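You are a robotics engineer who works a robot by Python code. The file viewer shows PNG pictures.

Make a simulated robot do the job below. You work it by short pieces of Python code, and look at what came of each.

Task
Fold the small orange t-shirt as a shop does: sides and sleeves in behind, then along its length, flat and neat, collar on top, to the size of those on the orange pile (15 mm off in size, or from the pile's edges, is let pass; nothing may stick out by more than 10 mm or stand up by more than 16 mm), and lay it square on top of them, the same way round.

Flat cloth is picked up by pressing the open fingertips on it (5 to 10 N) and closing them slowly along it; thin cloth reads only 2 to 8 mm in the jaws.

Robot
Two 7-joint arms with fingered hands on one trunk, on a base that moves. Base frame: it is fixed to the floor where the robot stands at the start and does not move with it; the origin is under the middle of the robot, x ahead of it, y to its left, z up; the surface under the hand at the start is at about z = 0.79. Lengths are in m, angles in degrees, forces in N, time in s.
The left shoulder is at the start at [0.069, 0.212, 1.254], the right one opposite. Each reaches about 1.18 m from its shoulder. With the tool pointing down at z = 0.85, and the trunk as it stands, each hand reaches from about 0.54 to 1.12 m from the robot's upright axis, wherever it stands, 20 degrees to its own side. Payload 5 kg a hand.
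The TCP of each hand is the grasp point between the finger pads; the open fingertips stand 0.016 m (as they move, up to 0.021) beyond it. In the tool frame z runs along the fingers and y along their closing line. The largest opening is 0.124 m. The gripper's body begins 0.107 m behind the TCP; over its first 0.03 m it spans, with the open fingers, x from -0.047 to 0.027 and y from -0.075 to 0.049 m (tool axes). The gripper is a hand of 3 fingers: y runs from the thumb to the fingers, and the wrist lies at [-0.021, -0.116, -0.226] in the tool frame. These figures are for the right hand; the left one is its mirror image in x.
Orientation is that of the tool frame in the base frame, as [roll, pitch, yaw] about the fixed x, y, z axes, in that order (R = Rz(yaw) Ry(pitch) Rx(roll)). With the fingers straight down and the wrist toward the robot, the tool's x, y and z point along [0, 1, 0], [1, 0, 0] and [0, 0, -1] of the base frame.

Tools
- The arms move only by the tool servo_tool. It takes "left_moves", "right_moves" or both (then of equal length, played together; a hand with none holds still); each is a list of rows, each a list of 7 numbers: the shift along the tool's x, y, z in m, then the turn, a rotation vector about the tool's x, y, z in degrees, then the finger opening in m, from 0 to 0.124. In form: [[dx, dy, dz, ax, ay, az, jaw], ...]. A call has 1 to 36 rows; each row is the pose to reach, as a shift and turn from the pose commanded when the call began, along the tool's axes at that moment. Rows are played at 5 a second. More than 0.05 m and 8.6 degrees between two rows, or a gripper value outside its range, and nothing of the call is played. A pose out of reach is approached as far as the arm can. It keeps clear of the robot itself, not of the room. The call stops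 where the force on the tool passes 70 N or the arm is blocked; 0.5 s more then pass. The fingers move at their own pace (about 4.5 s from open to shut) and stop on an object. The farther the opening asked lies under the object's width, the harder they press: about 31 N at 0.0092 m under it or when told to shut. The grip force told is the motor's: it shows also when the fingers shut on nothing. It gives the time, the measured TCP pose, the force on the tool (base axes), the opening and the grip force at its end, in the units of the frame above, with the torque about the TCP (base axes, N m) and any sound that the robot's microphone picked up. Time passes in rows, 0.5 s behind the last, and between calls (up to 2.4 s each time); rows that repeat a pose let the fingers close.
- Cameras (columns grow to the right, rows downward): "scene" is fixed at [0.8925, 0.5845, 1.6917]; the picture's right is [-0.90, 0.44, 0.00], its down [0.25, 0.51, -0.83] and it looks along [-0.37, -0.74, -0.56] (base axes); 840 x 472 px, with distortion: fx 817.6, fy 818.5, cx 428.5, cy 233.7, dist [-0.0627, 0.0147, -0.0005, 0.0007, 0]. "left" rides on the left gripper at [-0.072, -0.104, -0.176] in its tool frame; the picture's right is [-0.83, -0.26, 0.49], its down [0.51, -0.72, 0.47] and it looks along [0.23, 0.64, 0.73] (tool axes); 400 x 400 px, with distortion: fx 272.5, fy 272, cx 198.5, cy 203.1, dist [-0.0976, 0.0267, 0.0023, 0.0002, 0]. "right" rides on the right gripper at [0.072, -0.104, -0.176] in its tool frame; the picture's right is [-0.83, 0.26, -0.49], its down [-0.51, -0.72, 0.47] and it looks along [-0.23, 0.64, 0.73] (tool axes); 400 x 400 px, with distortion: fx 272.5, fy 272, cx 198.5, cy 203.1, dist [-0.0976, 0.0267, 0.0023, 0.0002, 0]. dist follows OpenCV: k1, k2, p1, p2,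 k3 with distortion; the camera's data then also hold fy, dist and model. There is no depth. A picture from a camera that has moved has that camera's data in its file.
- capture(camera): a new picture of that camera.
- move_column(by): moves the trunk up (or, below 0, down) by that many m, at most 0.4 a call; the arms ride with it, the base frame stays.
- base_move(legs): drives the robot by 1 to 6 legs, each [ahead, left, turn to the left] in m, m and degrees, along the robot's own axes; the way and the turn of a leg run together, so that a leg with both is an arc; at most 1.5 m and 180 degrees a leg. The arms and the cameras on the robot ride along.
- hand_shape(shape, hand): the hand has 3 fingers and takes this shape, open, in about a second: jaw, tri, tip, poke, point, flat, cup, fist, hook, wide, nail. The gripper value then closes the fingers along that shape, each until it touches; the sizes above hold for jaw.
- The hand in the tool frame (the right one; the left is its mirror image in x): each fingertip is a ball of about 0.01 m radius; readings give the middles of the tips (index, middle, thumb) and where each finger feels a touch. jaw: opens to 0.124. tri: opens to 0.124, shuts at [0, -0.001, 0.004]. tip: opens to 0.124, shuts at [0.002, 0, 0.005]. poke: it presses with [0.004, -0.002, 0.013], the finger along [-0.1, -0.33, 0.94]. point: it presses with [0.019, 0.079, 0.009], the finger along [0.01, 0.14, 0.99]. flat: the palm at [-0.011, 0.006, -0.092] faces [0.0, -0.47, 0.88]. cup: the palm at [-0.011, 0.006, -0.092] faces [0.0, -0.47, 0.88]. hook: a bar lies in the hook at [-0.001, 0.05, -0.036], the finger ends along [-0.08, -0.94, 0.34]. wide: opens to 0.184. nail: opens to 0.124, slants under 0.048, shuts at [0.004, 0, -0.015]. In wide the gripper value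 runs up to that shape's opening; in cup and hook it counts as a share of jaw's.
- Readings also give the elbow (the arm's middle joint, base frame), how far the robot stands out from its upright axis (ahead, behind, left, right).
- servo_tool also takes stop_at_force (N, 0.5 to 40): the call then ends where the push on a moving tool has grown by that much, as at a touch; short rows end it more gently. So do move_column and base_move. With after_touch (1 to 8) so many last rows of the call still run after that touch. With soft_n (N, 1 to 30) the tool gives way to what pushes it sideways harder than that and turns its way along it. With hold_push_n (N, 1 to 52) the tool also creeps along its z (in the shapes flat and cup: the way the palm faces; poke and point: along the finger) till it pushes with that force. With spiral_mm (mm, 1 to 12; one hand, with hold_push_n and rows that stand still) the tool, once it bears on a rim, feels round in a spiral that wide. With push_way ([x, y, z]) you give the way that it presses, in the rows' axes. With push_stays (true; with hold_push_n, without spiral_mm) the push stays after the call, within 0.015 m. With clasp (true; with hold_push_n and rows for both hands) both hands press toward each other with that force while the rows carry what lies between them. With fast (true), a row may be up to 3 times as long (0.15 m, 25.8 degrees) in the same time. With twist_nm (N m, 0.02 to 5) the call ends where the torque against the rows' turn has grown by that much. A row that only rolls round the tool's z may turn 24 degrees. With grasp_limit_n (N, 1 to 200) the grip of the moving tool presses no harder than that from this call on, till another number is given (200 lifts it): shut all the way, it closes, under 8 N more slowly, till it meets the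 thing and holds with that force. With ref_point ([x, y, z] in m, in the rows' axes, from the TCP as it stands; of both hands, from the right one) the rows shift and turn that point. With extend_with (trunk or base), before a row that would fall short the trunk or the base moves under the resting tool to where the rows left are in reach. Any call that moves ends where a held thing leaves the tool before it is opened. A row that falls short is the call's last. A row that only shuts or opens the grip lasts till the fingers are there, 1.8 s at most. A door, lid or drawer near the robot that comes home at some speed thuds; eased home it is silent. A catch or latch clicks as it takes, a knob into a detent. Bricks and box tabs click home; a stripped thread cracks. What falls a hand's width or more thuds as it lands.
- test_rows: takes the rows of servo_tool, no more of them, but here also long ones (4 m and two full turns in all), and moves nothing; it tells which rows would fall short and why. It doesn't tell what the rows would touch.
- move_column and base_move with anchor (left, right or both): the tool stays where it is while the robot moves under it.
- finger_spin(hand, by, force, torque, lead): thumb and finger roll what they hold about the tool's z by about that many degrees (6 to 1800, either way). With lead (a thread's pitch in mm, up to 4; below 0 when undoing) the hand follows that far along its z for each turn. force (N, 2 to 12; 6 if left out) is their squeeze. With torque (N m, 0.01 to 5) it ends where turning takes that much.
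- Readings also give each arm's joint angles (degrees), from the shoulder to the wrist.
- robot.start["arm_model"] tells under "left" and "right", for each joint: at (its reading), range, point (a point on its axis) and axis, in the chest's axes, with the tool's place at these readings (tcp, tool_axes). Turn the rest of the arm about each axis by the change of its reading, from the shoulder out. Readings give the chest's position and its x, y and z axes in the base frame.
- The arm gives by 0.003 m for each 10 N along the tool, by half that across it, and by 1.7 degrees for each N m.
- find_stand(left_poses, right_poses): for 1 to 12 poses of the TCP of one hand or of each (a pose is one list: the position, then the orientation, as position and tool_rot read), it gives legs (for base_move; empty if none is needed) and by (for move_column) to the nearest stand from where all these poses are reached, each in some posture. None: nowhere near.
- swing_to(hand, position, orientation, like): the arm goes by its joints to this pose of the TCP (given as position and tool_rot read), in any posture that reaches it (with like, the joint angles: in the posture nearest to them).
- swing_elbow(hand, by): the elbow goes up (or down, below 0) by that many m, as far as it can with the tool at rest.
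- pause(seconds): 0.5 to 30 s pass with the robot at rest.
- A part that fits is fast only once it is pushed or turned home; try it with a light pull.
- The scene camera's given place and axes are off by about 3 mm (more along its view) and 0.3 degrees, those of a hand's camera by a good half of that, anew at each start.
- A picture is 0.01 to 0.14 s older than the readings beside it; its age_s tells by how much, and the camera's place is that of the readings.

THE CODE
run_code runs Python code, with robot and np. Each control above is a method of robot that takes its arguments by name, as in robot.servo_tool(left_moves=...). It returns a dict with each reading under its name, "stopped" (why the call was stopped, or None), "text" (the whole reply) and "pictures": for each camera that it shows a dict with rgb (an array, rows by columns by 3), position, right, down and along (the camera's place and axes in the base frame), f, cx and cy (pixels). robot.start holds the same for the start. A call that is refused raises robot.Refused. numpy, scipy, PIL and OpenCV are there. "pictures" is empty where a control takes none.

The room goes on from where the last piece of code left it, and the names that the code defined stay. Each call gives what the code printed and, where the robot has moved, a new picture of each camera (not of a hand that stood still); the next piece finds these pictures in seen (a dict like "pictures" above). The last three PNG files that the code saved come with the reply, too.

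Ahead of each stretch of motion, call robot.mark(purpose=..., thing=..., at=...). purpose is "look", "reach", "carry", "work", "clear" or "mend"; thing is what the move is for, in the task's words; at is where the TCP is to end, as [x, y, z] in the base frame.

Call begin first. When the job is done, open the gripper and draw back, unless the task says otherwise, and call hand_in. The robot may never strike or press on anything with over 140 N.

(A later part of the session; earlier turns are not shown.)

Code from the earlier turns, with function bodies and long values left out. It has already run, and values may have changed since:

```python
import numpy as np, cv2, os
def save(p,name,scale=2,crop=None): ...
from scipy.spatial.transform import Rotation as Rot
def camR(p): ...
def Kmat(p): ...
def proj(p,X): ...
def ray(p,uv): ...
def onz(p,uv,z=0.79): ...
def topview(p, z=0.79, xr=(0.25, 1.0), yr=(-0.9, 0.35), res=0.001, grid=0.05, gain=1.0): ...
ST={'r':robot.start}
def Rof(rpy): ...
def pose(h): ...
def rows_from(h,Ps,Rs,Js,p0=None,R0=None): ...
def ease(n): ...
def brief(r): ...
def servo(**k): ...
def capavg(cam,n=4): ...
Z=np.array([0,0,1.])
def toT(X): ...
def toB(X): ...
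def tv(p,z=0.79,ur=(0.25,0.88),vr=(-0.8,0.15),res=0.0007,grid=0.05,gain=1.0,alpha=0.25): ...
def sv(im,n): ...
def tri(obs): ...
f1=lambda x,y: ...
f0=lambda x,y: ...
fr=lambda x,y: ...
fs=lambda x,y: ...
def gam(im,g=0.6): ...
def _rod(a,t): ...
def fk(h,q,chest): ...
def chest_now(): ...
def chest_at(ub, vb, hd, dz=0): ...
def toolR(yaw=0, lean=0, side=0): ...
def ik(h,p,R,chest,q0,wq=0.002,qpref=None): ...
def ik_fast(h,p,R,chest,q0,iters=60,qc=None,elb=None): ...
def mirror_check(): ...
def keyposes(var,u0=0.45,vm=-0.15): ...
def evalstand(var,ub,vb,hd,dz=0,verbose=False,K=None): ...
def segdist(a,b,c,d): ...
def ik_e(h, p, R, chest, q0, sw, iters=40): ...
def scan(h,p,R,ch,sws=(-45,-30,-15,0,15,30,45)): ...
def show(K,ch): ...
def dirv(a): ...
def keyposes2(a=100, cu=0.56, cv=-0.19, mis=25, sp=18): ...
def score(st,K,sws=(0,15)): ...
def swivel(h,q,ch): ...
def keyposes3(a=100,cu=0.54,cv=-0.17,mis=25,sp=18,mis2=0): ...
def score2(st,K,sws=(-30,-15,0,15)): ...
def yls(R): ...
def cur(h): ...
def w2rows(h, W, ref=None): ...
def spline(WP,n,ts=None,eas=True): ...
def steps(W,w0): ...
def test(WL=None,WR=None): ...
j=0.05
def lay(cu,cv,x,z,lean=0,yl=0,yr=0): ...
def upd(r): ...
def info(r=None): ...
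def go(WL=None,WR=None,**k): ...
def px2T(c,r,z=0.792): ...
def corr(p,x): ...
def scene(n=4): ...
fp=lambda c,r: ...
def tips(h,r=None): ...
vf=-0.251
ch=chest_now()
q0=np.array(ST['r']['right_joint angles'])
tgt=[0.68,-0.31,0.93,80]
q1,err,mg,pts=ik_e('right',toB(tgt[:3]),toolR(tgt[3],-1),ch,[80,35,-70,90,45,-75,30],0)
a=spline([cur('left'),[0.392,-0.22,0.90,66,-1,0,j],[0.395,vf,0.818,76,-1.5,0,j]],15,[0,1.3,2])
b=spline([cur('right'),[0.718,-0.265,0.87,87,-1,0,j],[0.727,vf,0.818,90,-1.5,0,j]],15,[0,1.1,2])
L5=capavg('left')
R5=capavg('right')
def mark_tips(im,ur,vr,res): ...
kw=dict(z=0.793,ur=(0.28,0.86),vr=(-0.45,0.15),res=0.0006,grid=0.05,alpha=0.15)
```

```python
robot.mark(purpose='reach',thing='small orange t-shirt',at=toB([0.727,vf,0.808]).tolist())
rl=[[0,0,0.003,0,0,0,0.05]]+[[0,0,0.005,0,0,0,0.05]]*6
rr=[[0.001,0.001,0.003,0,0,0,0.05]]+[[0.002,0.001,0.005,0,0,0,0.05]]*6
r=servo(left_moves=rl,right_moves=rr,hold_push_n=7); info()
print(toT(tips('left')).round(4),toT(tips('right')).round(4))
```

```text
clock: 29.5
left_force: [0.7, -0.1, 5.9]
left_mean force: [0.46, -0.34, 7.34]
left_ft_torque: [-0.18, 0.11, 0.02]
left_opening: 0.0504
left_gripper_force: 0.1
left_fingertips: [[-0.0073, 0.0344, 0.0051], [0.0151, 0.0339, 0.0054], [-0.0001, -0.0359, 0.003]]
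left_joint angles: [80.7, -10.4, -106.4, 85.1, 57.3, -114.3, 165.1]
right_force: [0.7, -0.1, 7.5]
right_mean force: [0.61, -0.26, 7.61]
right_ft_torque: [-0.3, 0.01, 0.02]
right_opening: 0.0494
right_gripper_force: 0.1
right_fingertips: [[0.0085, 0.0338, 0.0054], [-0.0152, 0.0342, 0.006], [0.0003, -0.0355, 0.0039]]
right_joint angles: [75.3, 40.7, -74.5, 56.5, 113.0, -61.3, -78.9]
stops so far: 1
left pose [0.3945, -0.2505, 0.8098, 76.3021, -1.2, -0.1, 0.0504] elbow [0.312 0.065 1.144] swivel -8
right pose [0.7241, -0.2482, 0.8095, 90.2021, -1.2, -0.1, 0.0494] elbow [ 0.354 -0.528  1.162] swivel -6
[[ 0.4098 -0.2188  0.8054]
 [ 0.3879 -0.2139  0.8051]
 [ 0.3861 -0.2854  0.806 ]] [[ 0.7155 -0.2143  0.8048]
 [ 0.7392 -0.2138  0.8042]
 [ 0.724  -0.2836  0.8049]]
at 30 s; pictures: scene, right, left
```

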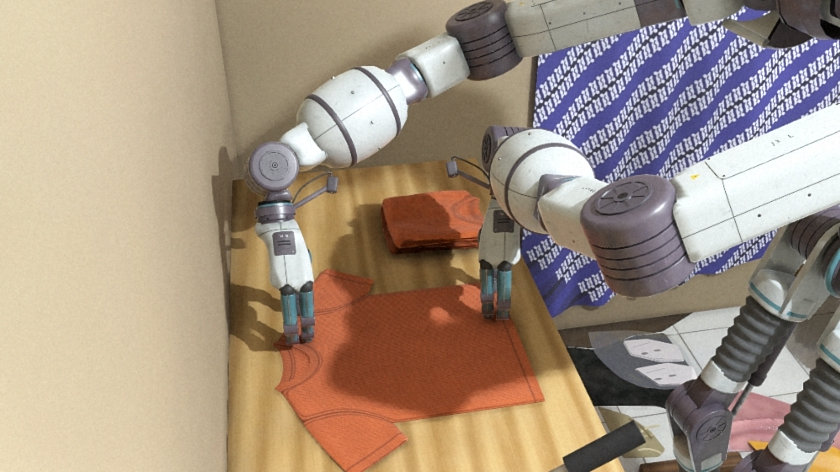

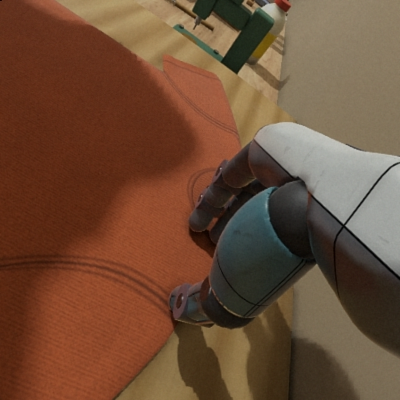

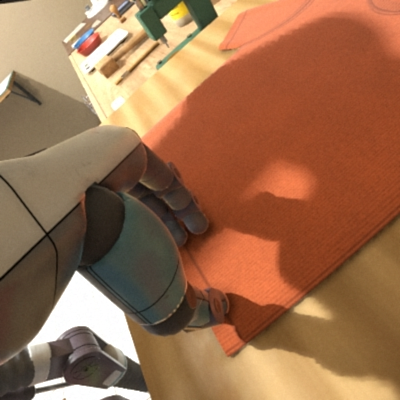

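```python
def bal():
    for h in ['left','right']:
        F=np.array(ST['r'][h+'_force']); T=np.array(ST['r'][h+'_ft_torque']); R=pose(h)[1]
        Tt=R.inv().apply(T); Ft=R.inv().apply(F)
        print(h,'F tool',Ft.round(1),'T tool',Tt.round(2),'cop x,y mm',np.round([-Tt[1]/Ft[2]*1000,Tt[0]/Ft[2]*1000],0) if abs(Ft[2])>1 else None)
rl=[[0,0,0,0.7,0,0,0.05]]+[[0,0,0,1.3,0,0,0.05]]*3
r=servo(left_moves=rl,right_moves=rl,hold_push_n=7); info(); bal()
```

```text
clock: 30.8
left_force: [1.0, 0.3, 5.5]
left_mean force: [0.91, 0.25, 6.59]
left_ft_torque: [-0.08, 0.07, 0.01]
left_opening: 0.0499
left_gripper_force: 0.0
left_fingertips: [[-0.0086, 0.0351, 0.005], [0.0154, 0.0351, 0.0052], [0.0, -0.036, 0.0041]]
left_joint angles: [80.6, -9.8, -106.0, 85.8, 57.1, -113.6, 165.1]
right_force: [0.4, 0.0, 6.0]
right_mean force: [0.48, -0.09, 5.55]
right_ft_torque: [-0.15, 0.03, 0.05]
right_opening: 0.0515
right_gripper_force: 0.1
right_fingertips: [[0.0085, 0.0338, 0.0054], [-0.0152, 0.0342, 0.006], [0.0007, -0.0371, 0.0031]]
right_joint angles: [75.5, 40.6, -74.8, 56.5, 112.4, -61.3, -78.5]
stops so far: 1
left pose [0.3946, -0.2503, 0.8095, 76.3, 0.0, -0.2, 0.0499] elbow [0.312 0.07  1.143] swivel -8
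right pose [0.7246, -0.2476, 0.8086, 90.301, -0.6, -0.1, 0.0515] elbow [ 0.355 -0.527  1.162] swivel -6
left F tool [-0.7  0.8 -5.5] T tool [ 0.1   0.02 -0.01] cop x,y mm [  4. -19.]
right F tool [-0.4  0.2 -6. ] T tool [ 0.15 -0.01 -0.05] cop x,y mm [ -2. -25.]
at 31 s; pictures: scene
```

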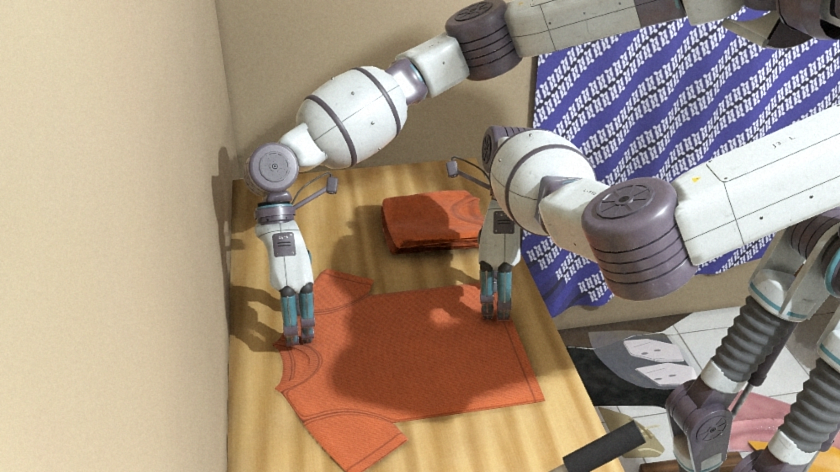

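```python
js=[0.05,0.05,0.05,0.046,0.042,0.038,0.034,0.030,0.026,0.022,0.018,0.014,0.0,0.0,0.0,0.0]
rl=[[0,0,0,1.0,0,0,x] for x in js]; rr=[[0,0,0,1.2,0,0,x] for x in js]
robot.mark(purpose='work',thing='small orange t-shirt',at=toB([0.725,vf,0.809]).tolist())
r=servo(left_moves=rl,right_moves=rr,hold_push_n=7); info(); bal()
S6=scene(); L6=capavg('left'); R6=capavg('right')
save(S6,'a.png',4,(250,250,560,472)); sv(np.hstack([cv2.resize(gam(p['rgb'][130:400,c:c+270],0.8),None,fx=3,fy=3,interpolation=cv2.INTER_CUBIC) for p,c in ((L6,110),(R6,30))]),'b.png')
```

```text
clock: 37.1
left_force: [-0.8, 0.8, 8.1]
left_mean force: [0.7, -0.1, 6.7]
left_ft_torque: [0.1, -0.06, 0.04]
left_opening: 0.0062
left_gripper_force: 31.2
left_fingertips: [[-0.0098, 0.0114, 0.0038], [0.0149, 0.0104, 0.0034], [-0.0019, -0.0082, 0.0019]]
left_joint angles: [80.3, -9.4, -105.7, 85.9, 56.9, -113.3, 164.7]
right_force: [1.1, -0.5, 7.7]
right_mean force: [0.07, 0.33, 6.78]
right_ft_torque: [0.06, 0.04, 0.02]
right_opening: 0.0065
right_gripper_force: 31.1
right_fingertips: [[0.0094, 0.0112, 0.0044], [-0.0151, 0.0107, 0.0032], [0.0004, -0.007, 0.0017]]
right_joint angles: [75.6, 40.6, -75.2, 57.0, 111.0, -61.0, -76.9]
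stops so far: 1
left pose [0.3944, -0.2498, 0.8083, 76.2, 0.4, 0.0, 0.0062] elbow [0.311 0.072 1.141] swivel -8
right pose [0.7237, -0.2479, 0.8074, 89.8, 0.5, 0.0, 0.0065] elbow [ 0.356 -0.527  1.163] swivel -6
left F tool [ 1.1  0.2 -8.1] T tool [-0.12 -0.   -0.04] cop x,y mm [-0. 14.]
right F tool [-1.2 -0.2 -7.7] T tool [-0.05  0.05 -0.02] cop x,y mm [7. 6.]
at 37 s; pictures: scene, right, left, a.png, b.png
```

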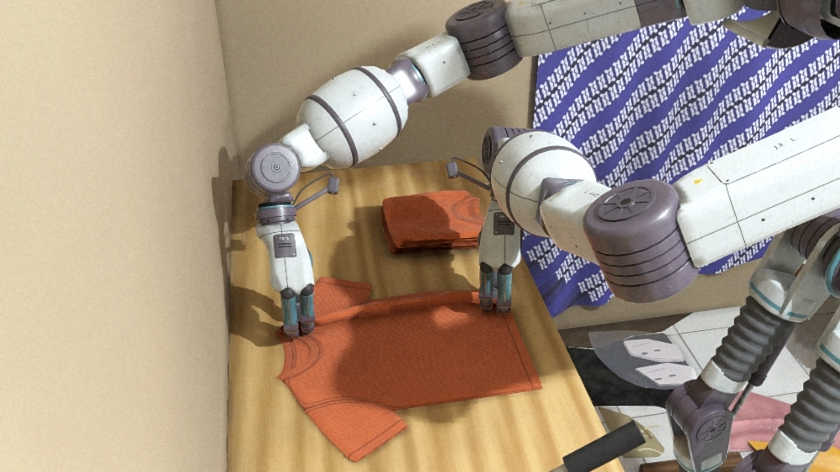

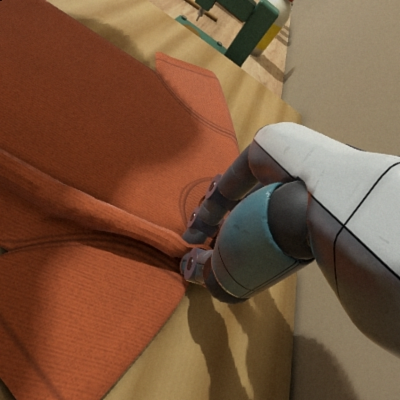

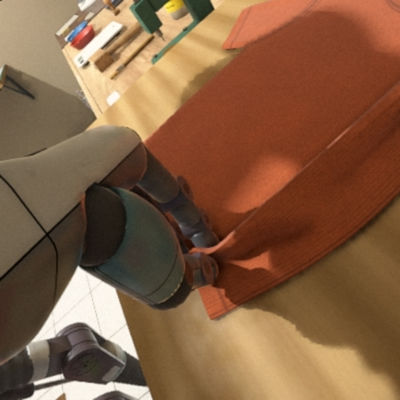

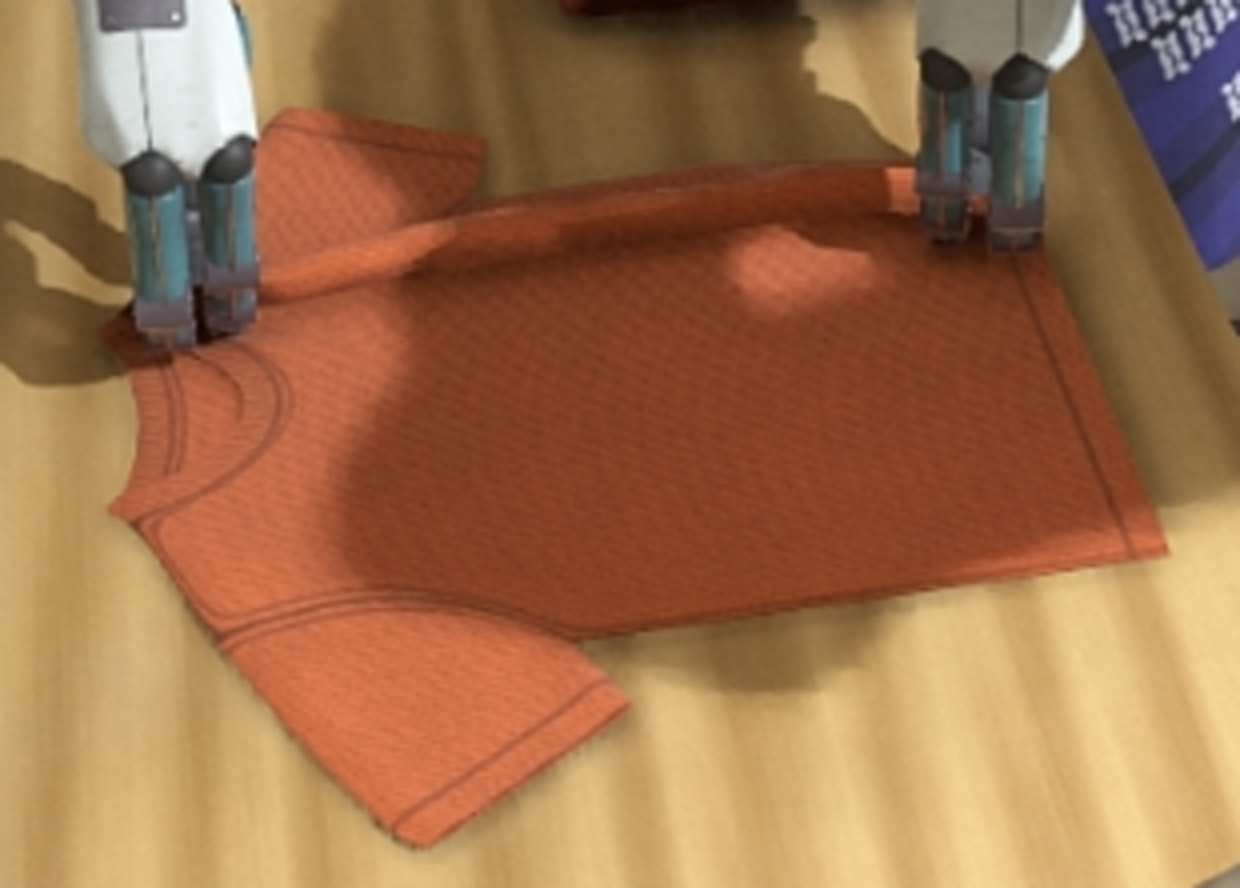

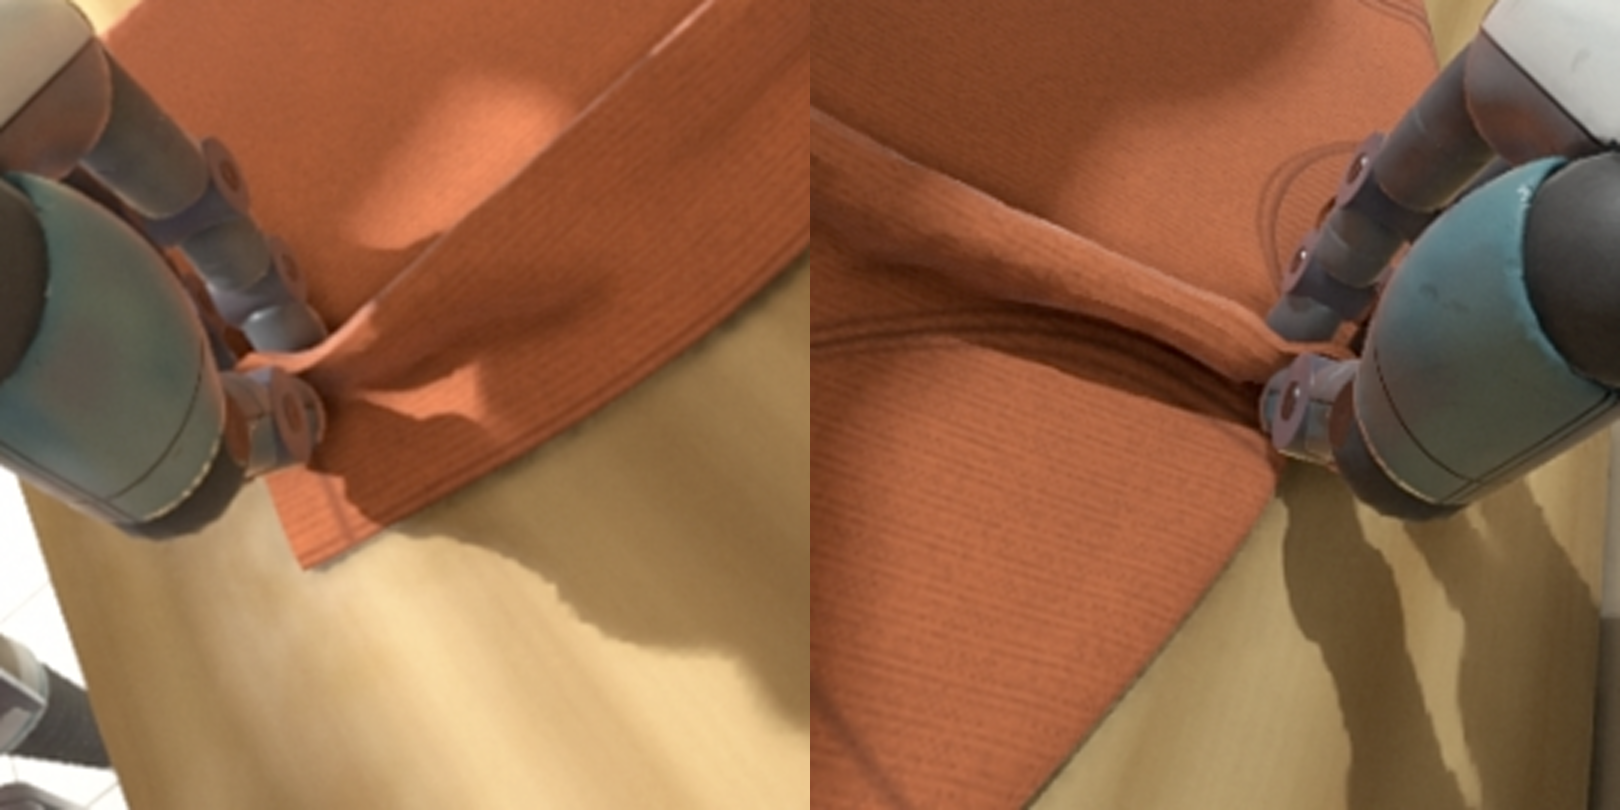

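```python
kw=dict(z=0.793,ur=(0.28,0.86),vr=(-0.45,0.15),res=0.0006,grid=0.05,alpha=0.15)
sv(np.hstack([mark_tips(tv(L6,**kw),kw['ur'],kw['vr'],kw['res']),mark_tips(tv(R6,gain=1.4,**kw),kw['ur'],kw['vr'],kw['res'])]),'a.png')
sv(mark_tips(tv(S6,**kw),kw['ur'],kw['vr'],kw['res']),'b.png')
```

```text
at 37 s; pictures: a.png, b.png
```

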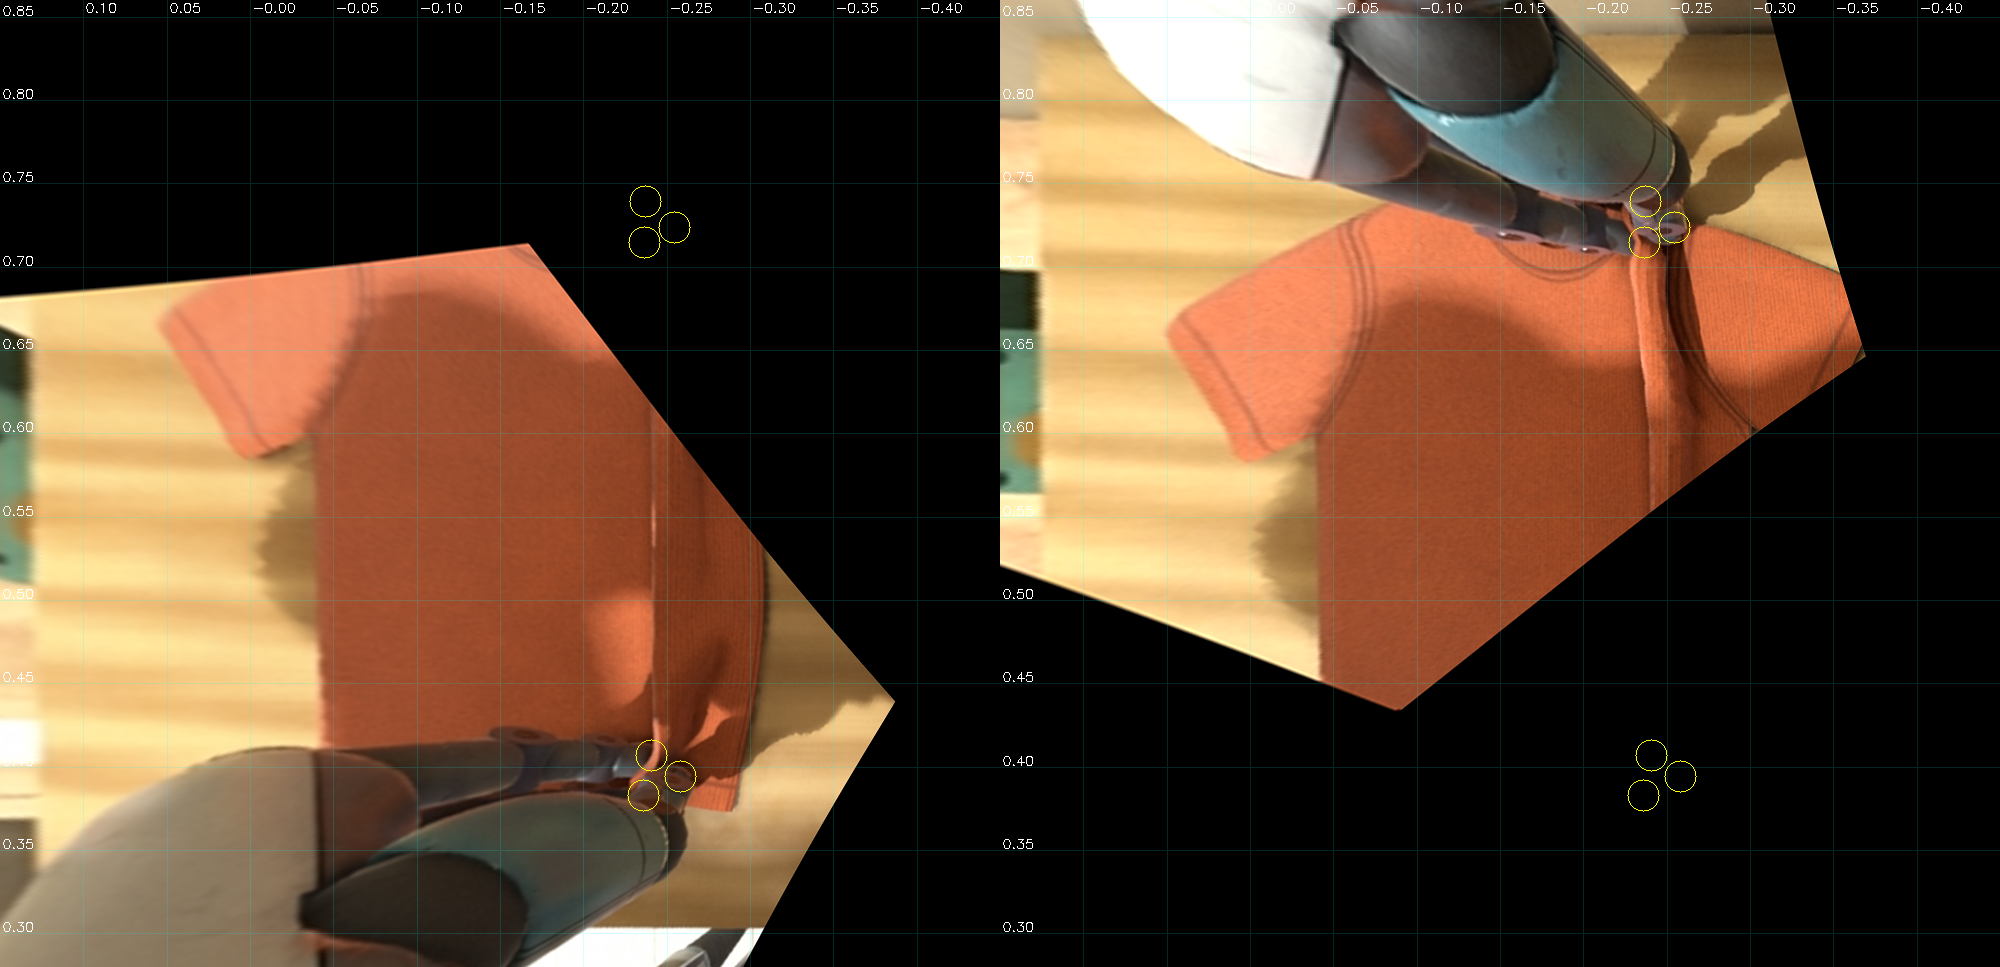

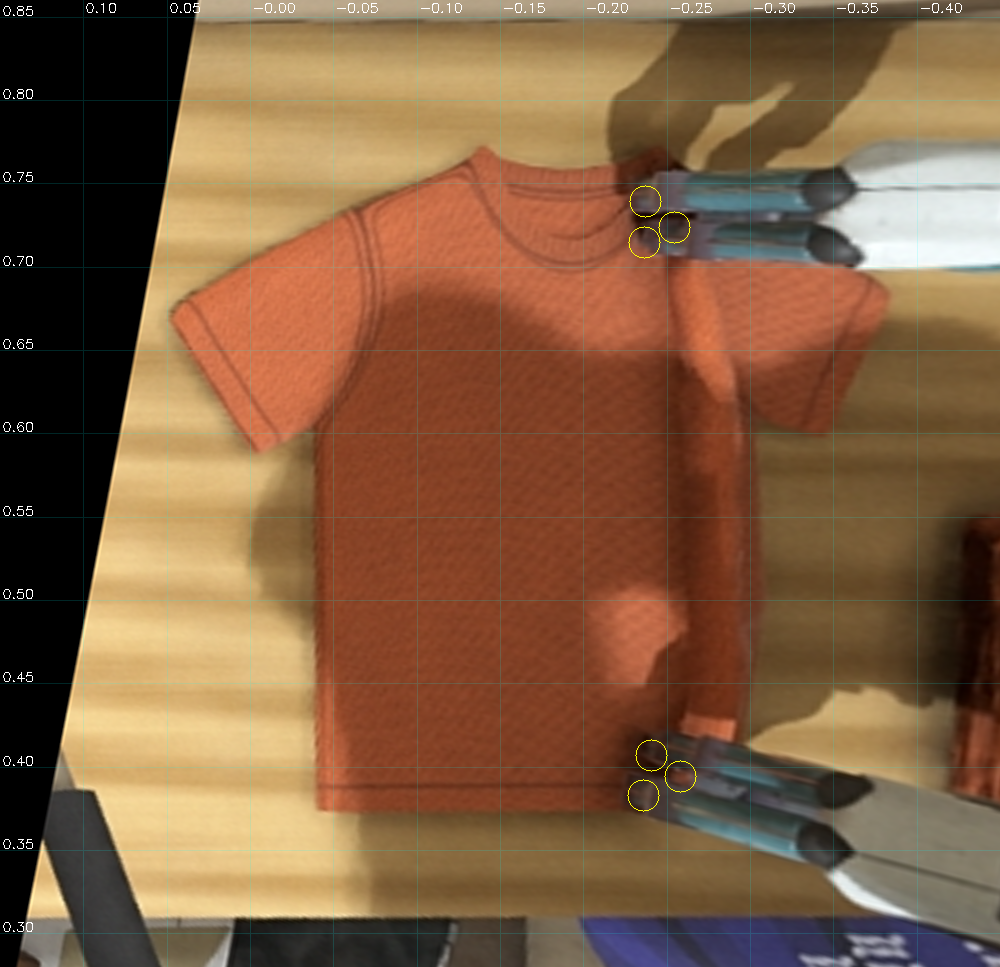

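```python
def pair(mu,mv,z,ang,d,yl=0,yr=0,lean=0,jaw=0,dzl=0):
    # ang: yaw of the pair's forward direction; left hand lies on its left
    l=dirv(ang+90); c=np.array([mu,mv,z])
    return np.r_[c+l*d/2+Z*dzl,ang+yl,lean,0,jaw],np.r_[c-l*d/2,ang+yr,lean,0,jaw]
def pairpath(PW,n,ts=None,eas=True):
    Pn=spline(PW,n,ts,eas); o=[pair(*p) for p in Pn]
    return np.array([x[0] for x in o]),np.array([x[1] for x in o])
def curpair():
    a,b=cur('left'),cur('right'); d=a[:3]-b[:3]; ang=np.degrees(np.arctan2(d[1],d[0]))%360-90
    m=(a+b)/2
    return np.array([m[0],m[1],b[2],ang,np.hypot(d[0],d[1]),a[3]-ang,b[3]-ang,m[4],0,d[2]])
c0=curpair(); print(c0.round(4))
PW=[c0,[0.559,-0.243,0.87,89,0.331,-14,0,0,0,0],[0.553,-0.205,0.99,78,0.332,-14,0,0,0,0]]
a,b=pairpath(PW,14,[0,0.45,1])
print(steps(a,cur('left')),steps(b,cur('right')))
t=test(a,b)
if 'every row' in t:
    robot.mark(purpose='work',thing='small orange t-shirt',at=toB(b[-1][:3]).tolist())
    go(a,b)
    S7=scene(); L7=capavg('left'); R7=capavg('right')
    save(S7,'a.png',3,(220,130,620,472)); sv(np.hstack([cv2.resize(gam(p['rgb'],0.8),None,fx=2,fy=2,interpolation=cv2.INTER_CUBIC) for p in (L7,R7)]),'b.png')
```

```text
[ 5.59100e-01 -2.48900e-01  8.07400e-01  9.03357e+01  3.29300e-01
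 -1.41357e+01 -5.35700e-01  4.50000e-01  0.00000e+00  9.00000e-04]
(np.float64(0.021), np.float64(1.8)) (np.float64(0.018), np.float64(1.8))
every row is in reach
left fingertips at the last pose, as now bent (base frame): [[0.347, -0.268, 0.982], [0.327, -0.25, 0.983], [0.327, -0.276, 0.984]]
right fingertips at the last pose, as now bent (base frame): [[0.624, -0.409, 0.982], [0.644, -0.421, 0.983], [0.621, -0.429, 0.984]]
clock: 40.6
left_force: [0.7, -0.1, -0.4]
left_ft_torque: [-0.01, 0.03, 0.02]
left_opening: 0.0031
left_gripper_force: 31.2
left_fingertips: [[-0.0042, 0.0109, 0.0049], [0.0155, 0.0108, 0.004], [0.0042, -0.0066, 0.0008]]
left_joint angles: [106.9, -0.6, -108.0, 109.7, 75.2, -107.7, 162.8]
right_force: [-1.0, 0.9, -0.8]
right_ft_torque: [-0.04, -0.07, -0.04]
right_opening: 0.006
right_gripper_force: 31.0
right_fingertips: [[0.0078, 0.0117, 0.0037], [-0.0158, 0.01, 0.0028], [-0.0001, -0.0067, 0.0028]]
right_joint angles: [85.9, 50.8, -75.8, 77.3, 105.5, -60.6, -48.9]
stops so far: 1
left pose [0.3915, -0.1697, 0.9859, 64.001, 0.2, 0.3, 0.0031] elbow [0.353 0.157 1.348] swivel 13
right pose [0.7153, -0.2398, 0.9856, 78.2035, 0.5, 0.4, 0.006] elbow [ 0.343 -0.595  1.244] swivel -7
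at 42 s; pictures: scene, right, left, a.png, b.png
```

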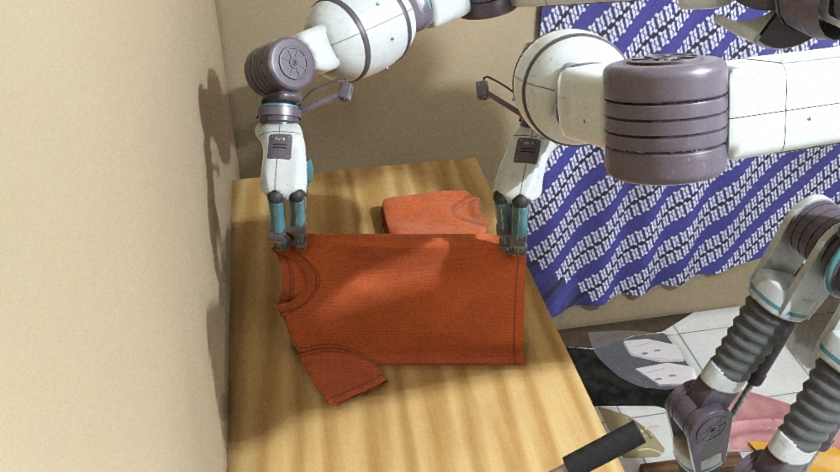

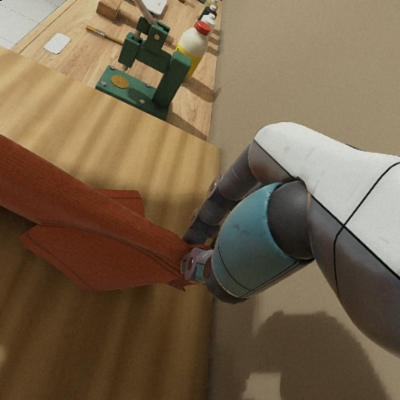

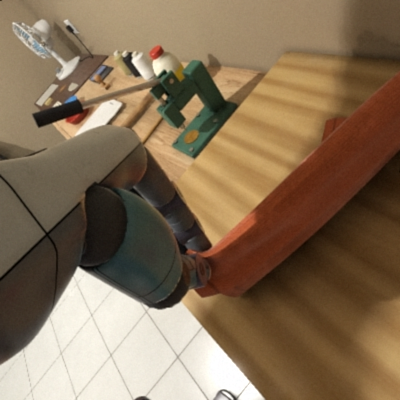

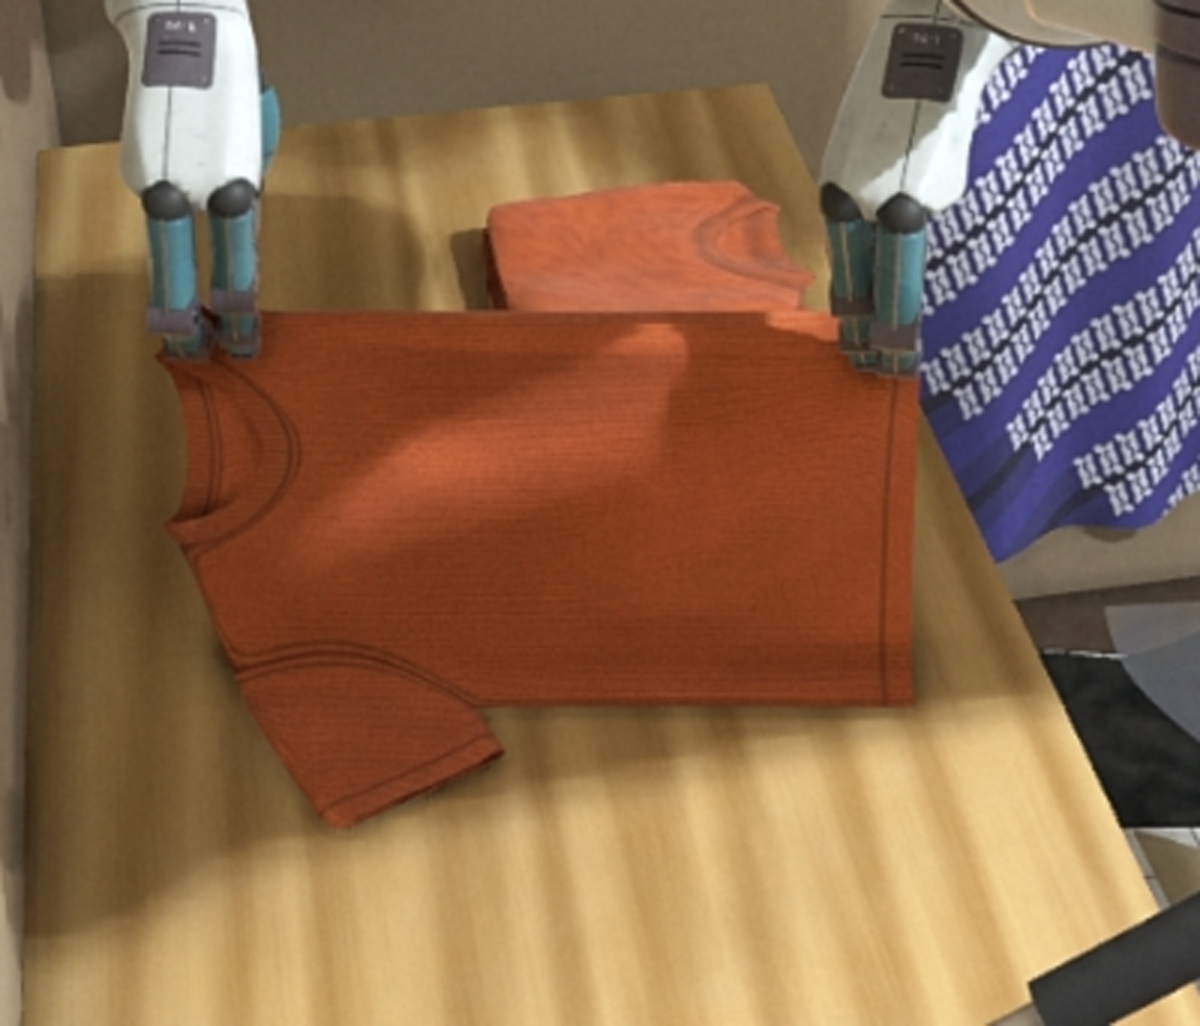

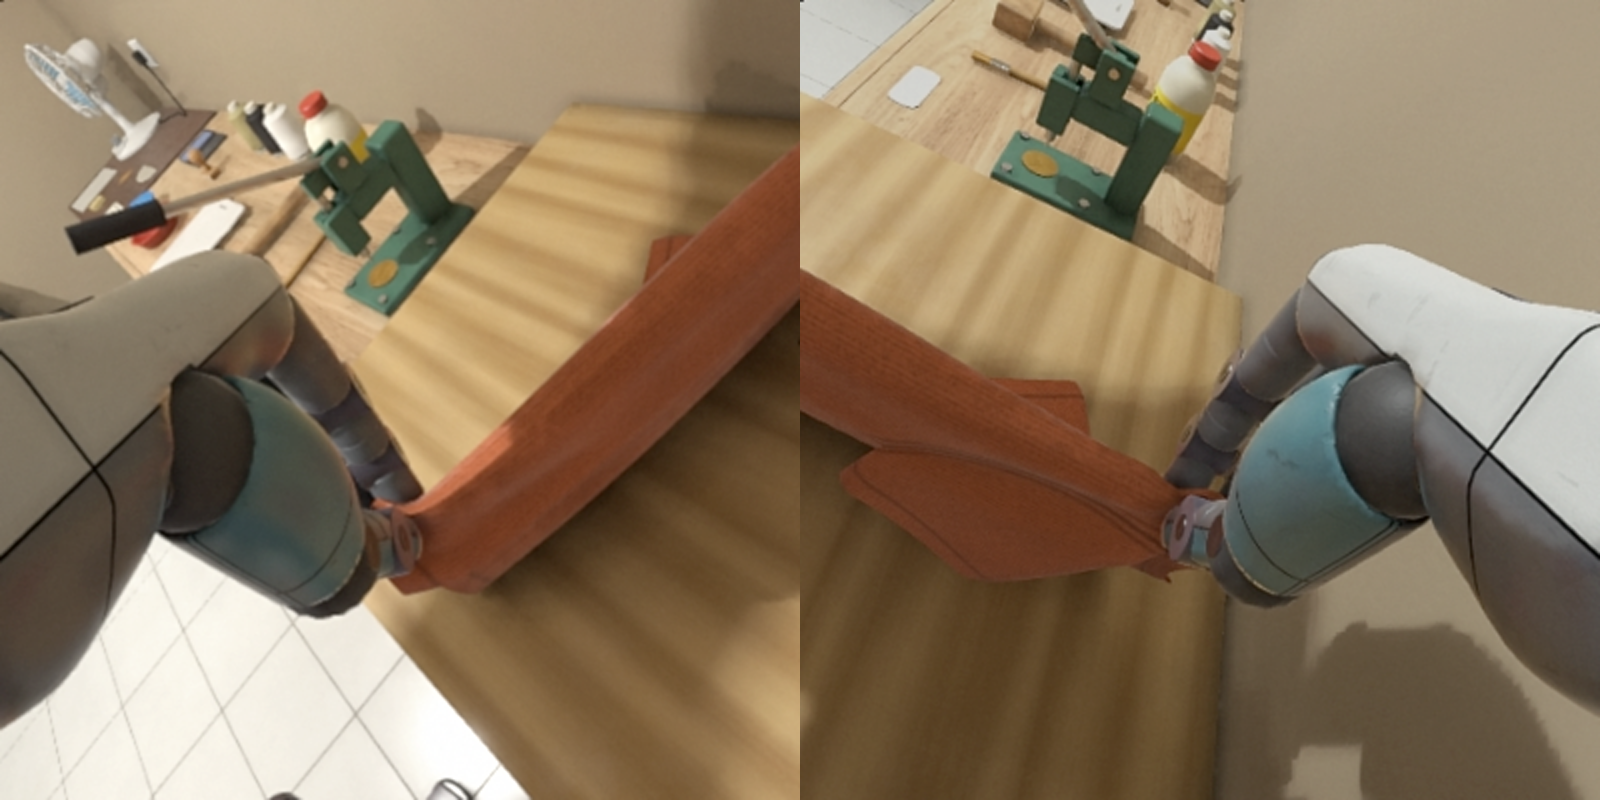

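```python
f7=lambda x,y:(220+(x+.5)/3-.5,130+(y+.5)/3-.5)
cp=curpair(); fdir=dirv(cp[3]); ldir=dirv(cp[3]+90); c=np.array([cp[0],cp[1],0])
def rel(X): d=toT(X)-c; return np.array([d@fdir,d@ldir,d[2]]).round(4)
def onplane(p,uv,x=0):
    d=toT(ray(p,uv)[0]); o=toT(p['position']); t=((c+fdir*x-o)@fdir)/(d@fdir); return toB(o+t*d)
for nm,a in [('hem corner',(912,704)),('armpit',(480,706)),('sleeve low',(503,752)),('sleeve tip',(338,826))]:
    print(nm,rel(onz(S7,f7(*a),0.792)[0]),rel(onz(S7,f7(*a),0.80)[0]))
for nm,a in [('crest mid',(560,312)),('crest R',(270,312)),('crest L',(825,313)),('collar tip up',(158,355)),('collar tip low',(168,524)),('collar bottom',(298,450)),('hem top',(919,385))]:
    print(nm,rel(onplane(S7,f7(*a),0.005)))
print(cp)
import shutil; print(shutil.which('gcc'),shutil.which('cc'),os.cpu_count())
save(L7,'a.png',6,(150,190,330,340)); save(gam(R7['rgb'],0.7),'b.png',5,(0,130,260,330))
```

```text
hem corner [0.0699 0.1855 0.792 ] [0.0784 0.1845 0.8   ]
armpit [ 0.0773 -0.042   0.792 ] [ 0.0857 -0.041   0.8   ]
sleeve low [ 0.1109 -0.0275  0.792 ] [ 0.119  -0.0266  0.8   ]
sleeve tip [ 0.1651 -0.1062  0.792 ] [ 0.1727 -0.1046  0.8   ]
crest mid [5.000e-03 3.000e-04 9.946e-01]
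crest R [ 0.005  -0.1466  0.9921]
crest L [0.005  0.1333 0.9963]
collar tip up [ 0.005  -0.2069  0.9643]
collar tip low [ 0.005  -0.2142  0.8523]
collar bottom [ 0.005  -0.1394  0.9043]
hem top [0.005  0.1831 0.9526]
[ 5.53389807e-01 -2.04724020e-01  9.85600000e-01  7.77899207e+01
  3.31374064e-01 -1.37888735e+01  4.13570047e-01  3.49992537e-01
  0.00000000e+00  3.00000000e-04]
None None 2
at 42 s; pictures: a.png, b.png
```

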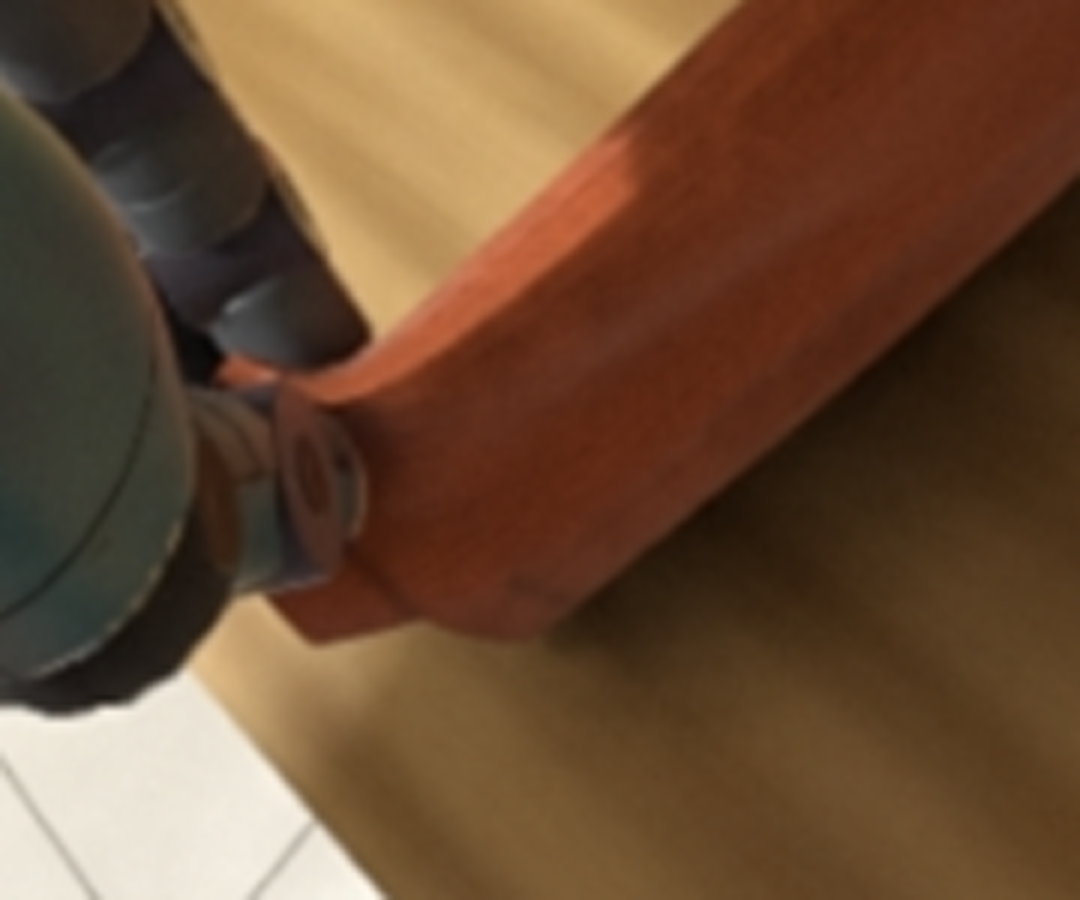

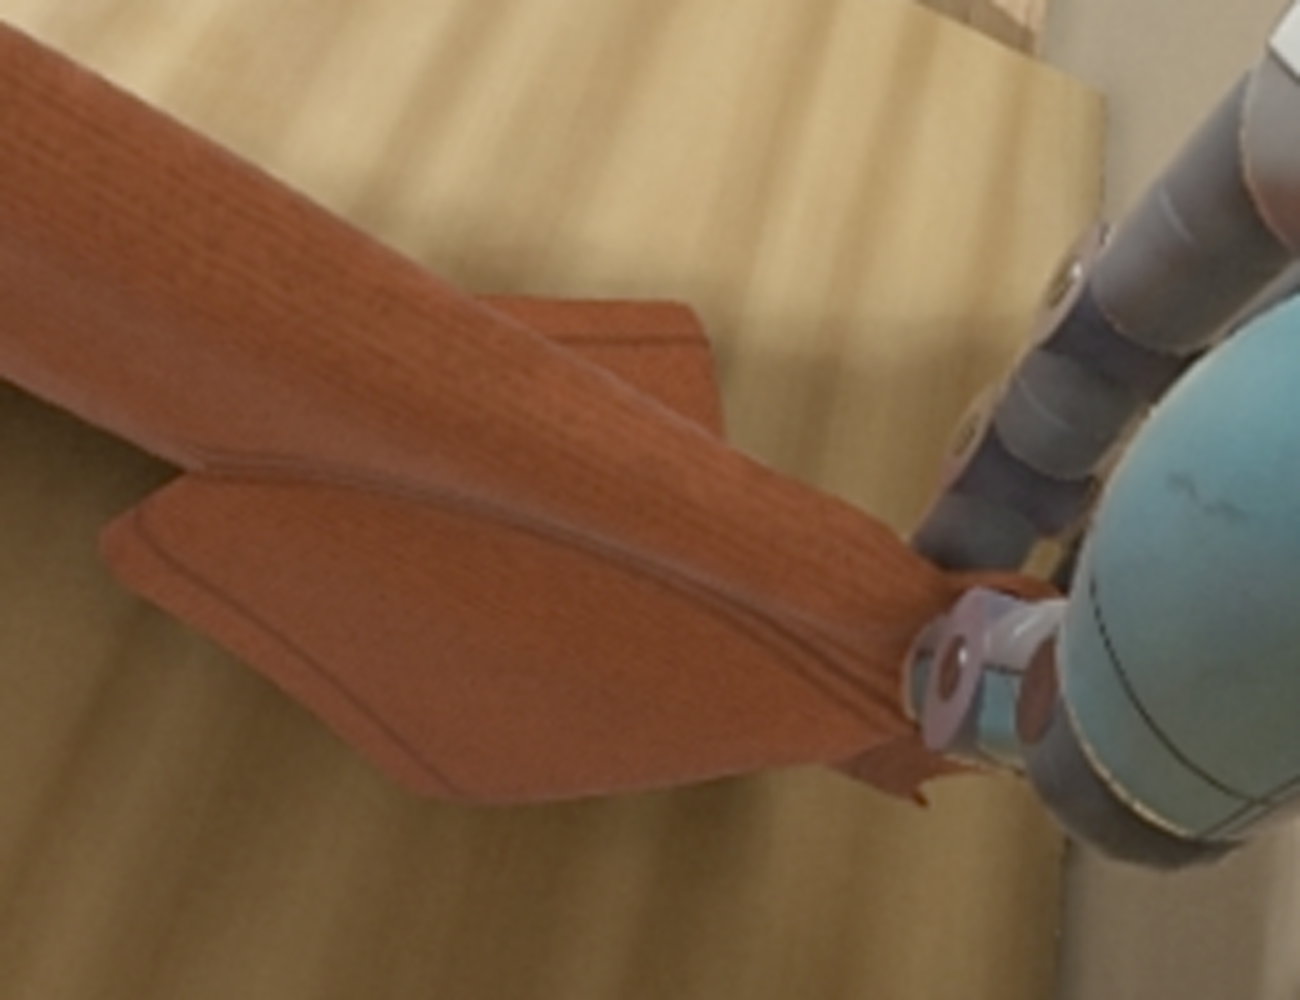

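```python
def along(p,uv,zs):
    for z in zs:
        q=rel(onz(p,uv,z)[0]); print('   ',q,'from crest %.3f'%np.hypot(q[0],0.995-z))
gl=lambda x,y:(150+(x+.5)/6-.5,190+(y+.5)/6-.5); gr=lambda x,y:((x+.5)/5-.5,130+(y+.5)/5-.5)
print('flap hem corner'); along(L7,gl(545,638),[0.96,0.95,0.94,0.93,0.92])
print('other corner'); along(L7,gl(320,643),[0.96,0.94,0.92,0.9,0.85,0.8])
print('flap edge mid L'); along(L7,gl(1070,180),[0.97,0.96,0.95,0.94,0.93])
print('armpit'); along(R7,gr(190,472),[0.97,0.96,0.95,0.94,0.93])
print('sleeve low'); along(R7,gr(100,545),[0.94,0.92,0.91,0.9,0.89])
print('sleeve tip'); along(R7,gr(460,802),[0.88,0.86,0.85,0.84])
print('crest sil R'); along(R7,gr(250,160),[0.995,0.99,0.985,0.98])
print(rel(L7['position']),rel(R7['position']))
```

```text
flap hem corner
    [-0.0354  0.159   0.96  ] from crest 0.050
    [-0.0312  0.161   0.95  ] from crest 0.055
    [-0.027  0.163  0.94 ] from crest 0.061
    [-0.0228  0.165   0.93  ] from crest 0.069
    [-0.0187  0.1669  0.92  ] from crest 0.077
other corner
    [-0.0153  0.1855  0.96  ] from crest 0.038
    [-0.0049  0.192   0.94  ] from crest 0.055
    [0.0054 0.1986 0.92  ] from crest 0.075
    [0.0157 0.2052 0.9   ] from crest 0.096
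    [0.0416 0.2216 0.85  ] from crest 0.151
    [0.0674 0.2381 0.8   ] from crest 0.206
flap edge mid L
    [-0.039   0.0729  0.97  ] from crest 0.046
    [-0.0348  0.0705  0.96  ] from crest 0.049
    [-0.0306  0.0681  0.95  ] from crest 0.054
    [-0.0264  0.0657  0.94  ] from crest 0.061
    [-0.0222  0.0633  0.93  ] from crest 0.069
armpit
    [-0.0287 -0.0509  0.97  ] from crest 0.038
    [-0.0249 -0.0486  0.96  ] from crest 0.043
    [-0.021  -0.0464  0.95  ] from crest 0.050
    [-0.0171 -0.0441  0.94  ] from crest 0.058
    [-0.0132 -0.0418  0.93  ] from crest 0.066
sleeve low
    [-0.0338 -0.0404  0.94  ] from crest 0.065
    [-0.0276 -0.0356  0.92  ] from crest 0.080
    [-0.0245 -0.0331  0.91  ] from crest 0.088
    [-0.0213 -0.0307  0.9   ] from crest 0.097
    [-0.0182 -0.0283  0.89  ] from crest 0.107
sleeve tip
    [-0.0273 -0.1096  0.88  ] from crest 0.118
    [-0.0219 -0.1107  0.86  ] from crest 0.137
    [-0.0192 -0.1112  0.85  ] from crest 0.146
    [-0.0165 -0.1117  0.84  ] from crest 0.156
crest sil R
    [ 0.0039 -0.0364  0.995 ] from crest 0.004
    [ 0.0071 -0.0347  0.99  ] from crest 0.009
    [ 0.0103 -0.033   0.985 ] from crest 0.014
    [ 0.0135 -0.0312  0.98  ] from crest 0.020
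[-0.1195  0.1192  1.1617] [-0.1036 -0.0948  1.1635]
at 42 s; pictures: none, as the robot has not moved
```

```python
L7=capavg('left',10); S7=scene(8)
def enh(im,crop,sc,lo=1,hi=90):
    a=im[crop[1]:crop[3],crop[0]:crop[2]].astype(float)
    a=cv2.resize(a,None,fx=sc,fy=sc,interpolation=cv2.INTER_LANCZOS4)
    g=a[...,0]; l,h=np.percentile(g,lo),np.percentile(g,hi)
    return np.clip((a-l*0.6)/(h-l*0.6)*230,0,255).astype(np.uint8)
sv(enh(L7['rgb'],(175,225,285,315),10,1,70),'a.png')
sv(enh(S7['rgb'],(470,215,550,380),7),'b.png')
print(ST['r']['text'])
```

```text
clock: 40.6
left_position: [0.3314, -0.2687, 0.9859]
left_tool_rot: [-179.8, -0.3, 138.4]
left_force: [0.7, -0.1, -0.4]
left_ft_torque: [-0.01, 0.03, 0.02]
left_opening: 0.0031
left_gripper_force: 31.2
left_shape: jaw
left_fingertips: [[-0.0042, 0.0109, 0.0049], [0.0155, 0.0108, 0.004], [0.0042, -0.0066, 0.0008]]
left_joint angles: [106.9, -0.6, -108.0, 109.7, 75.2, -107.7, 162.8]
left_elbow: [0.3822, 0.056, 1.3479]
right_position: [0.6245, -0.4233, 0.9856]
right_tool_rot: [-179.5, -0.4, 152.6]
right_force: [-1.0, 0.9, -0.8]
right_ft_torque: [-0.04, -0.07, -0.04]
right_opening: 0.006
right_gripper_force: 31.0
right_shape: jaw
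right_fingertips: [[0.0078, 0.0117, 0.0037], [-0.0158, 0.01, 0.0028], [-0.0001, -0.0067, 0.0028]]
right_joint angles: [85.9, 50.8, -75.8, 77.3, 105.5, -60.6, -48.9]
right_elbow: [0.17, -0.665, 1.244]
left joints allow a turn about the tool's z of: [360.0, -10.0]
right joints allow a turn about the tool's z of: [200.0, -130.0]
trunk travel left (down, up): [-0.527, 0.037]
robot x, y, heading: [-0.1399, -0.0829, -3.7]
stands out: [0.84, 0.26, 0.28, 0.64]
chest position: [-0.126, -0.0831, 1.3485]
chest axes: [[0.964, -0.064, -0.2581], [0.0662, 0.9978, -0.0001], [0.2575, -0.017, 0.9661]]
stops so far: 1
at 42 s; pictures: a.png, b.png
```

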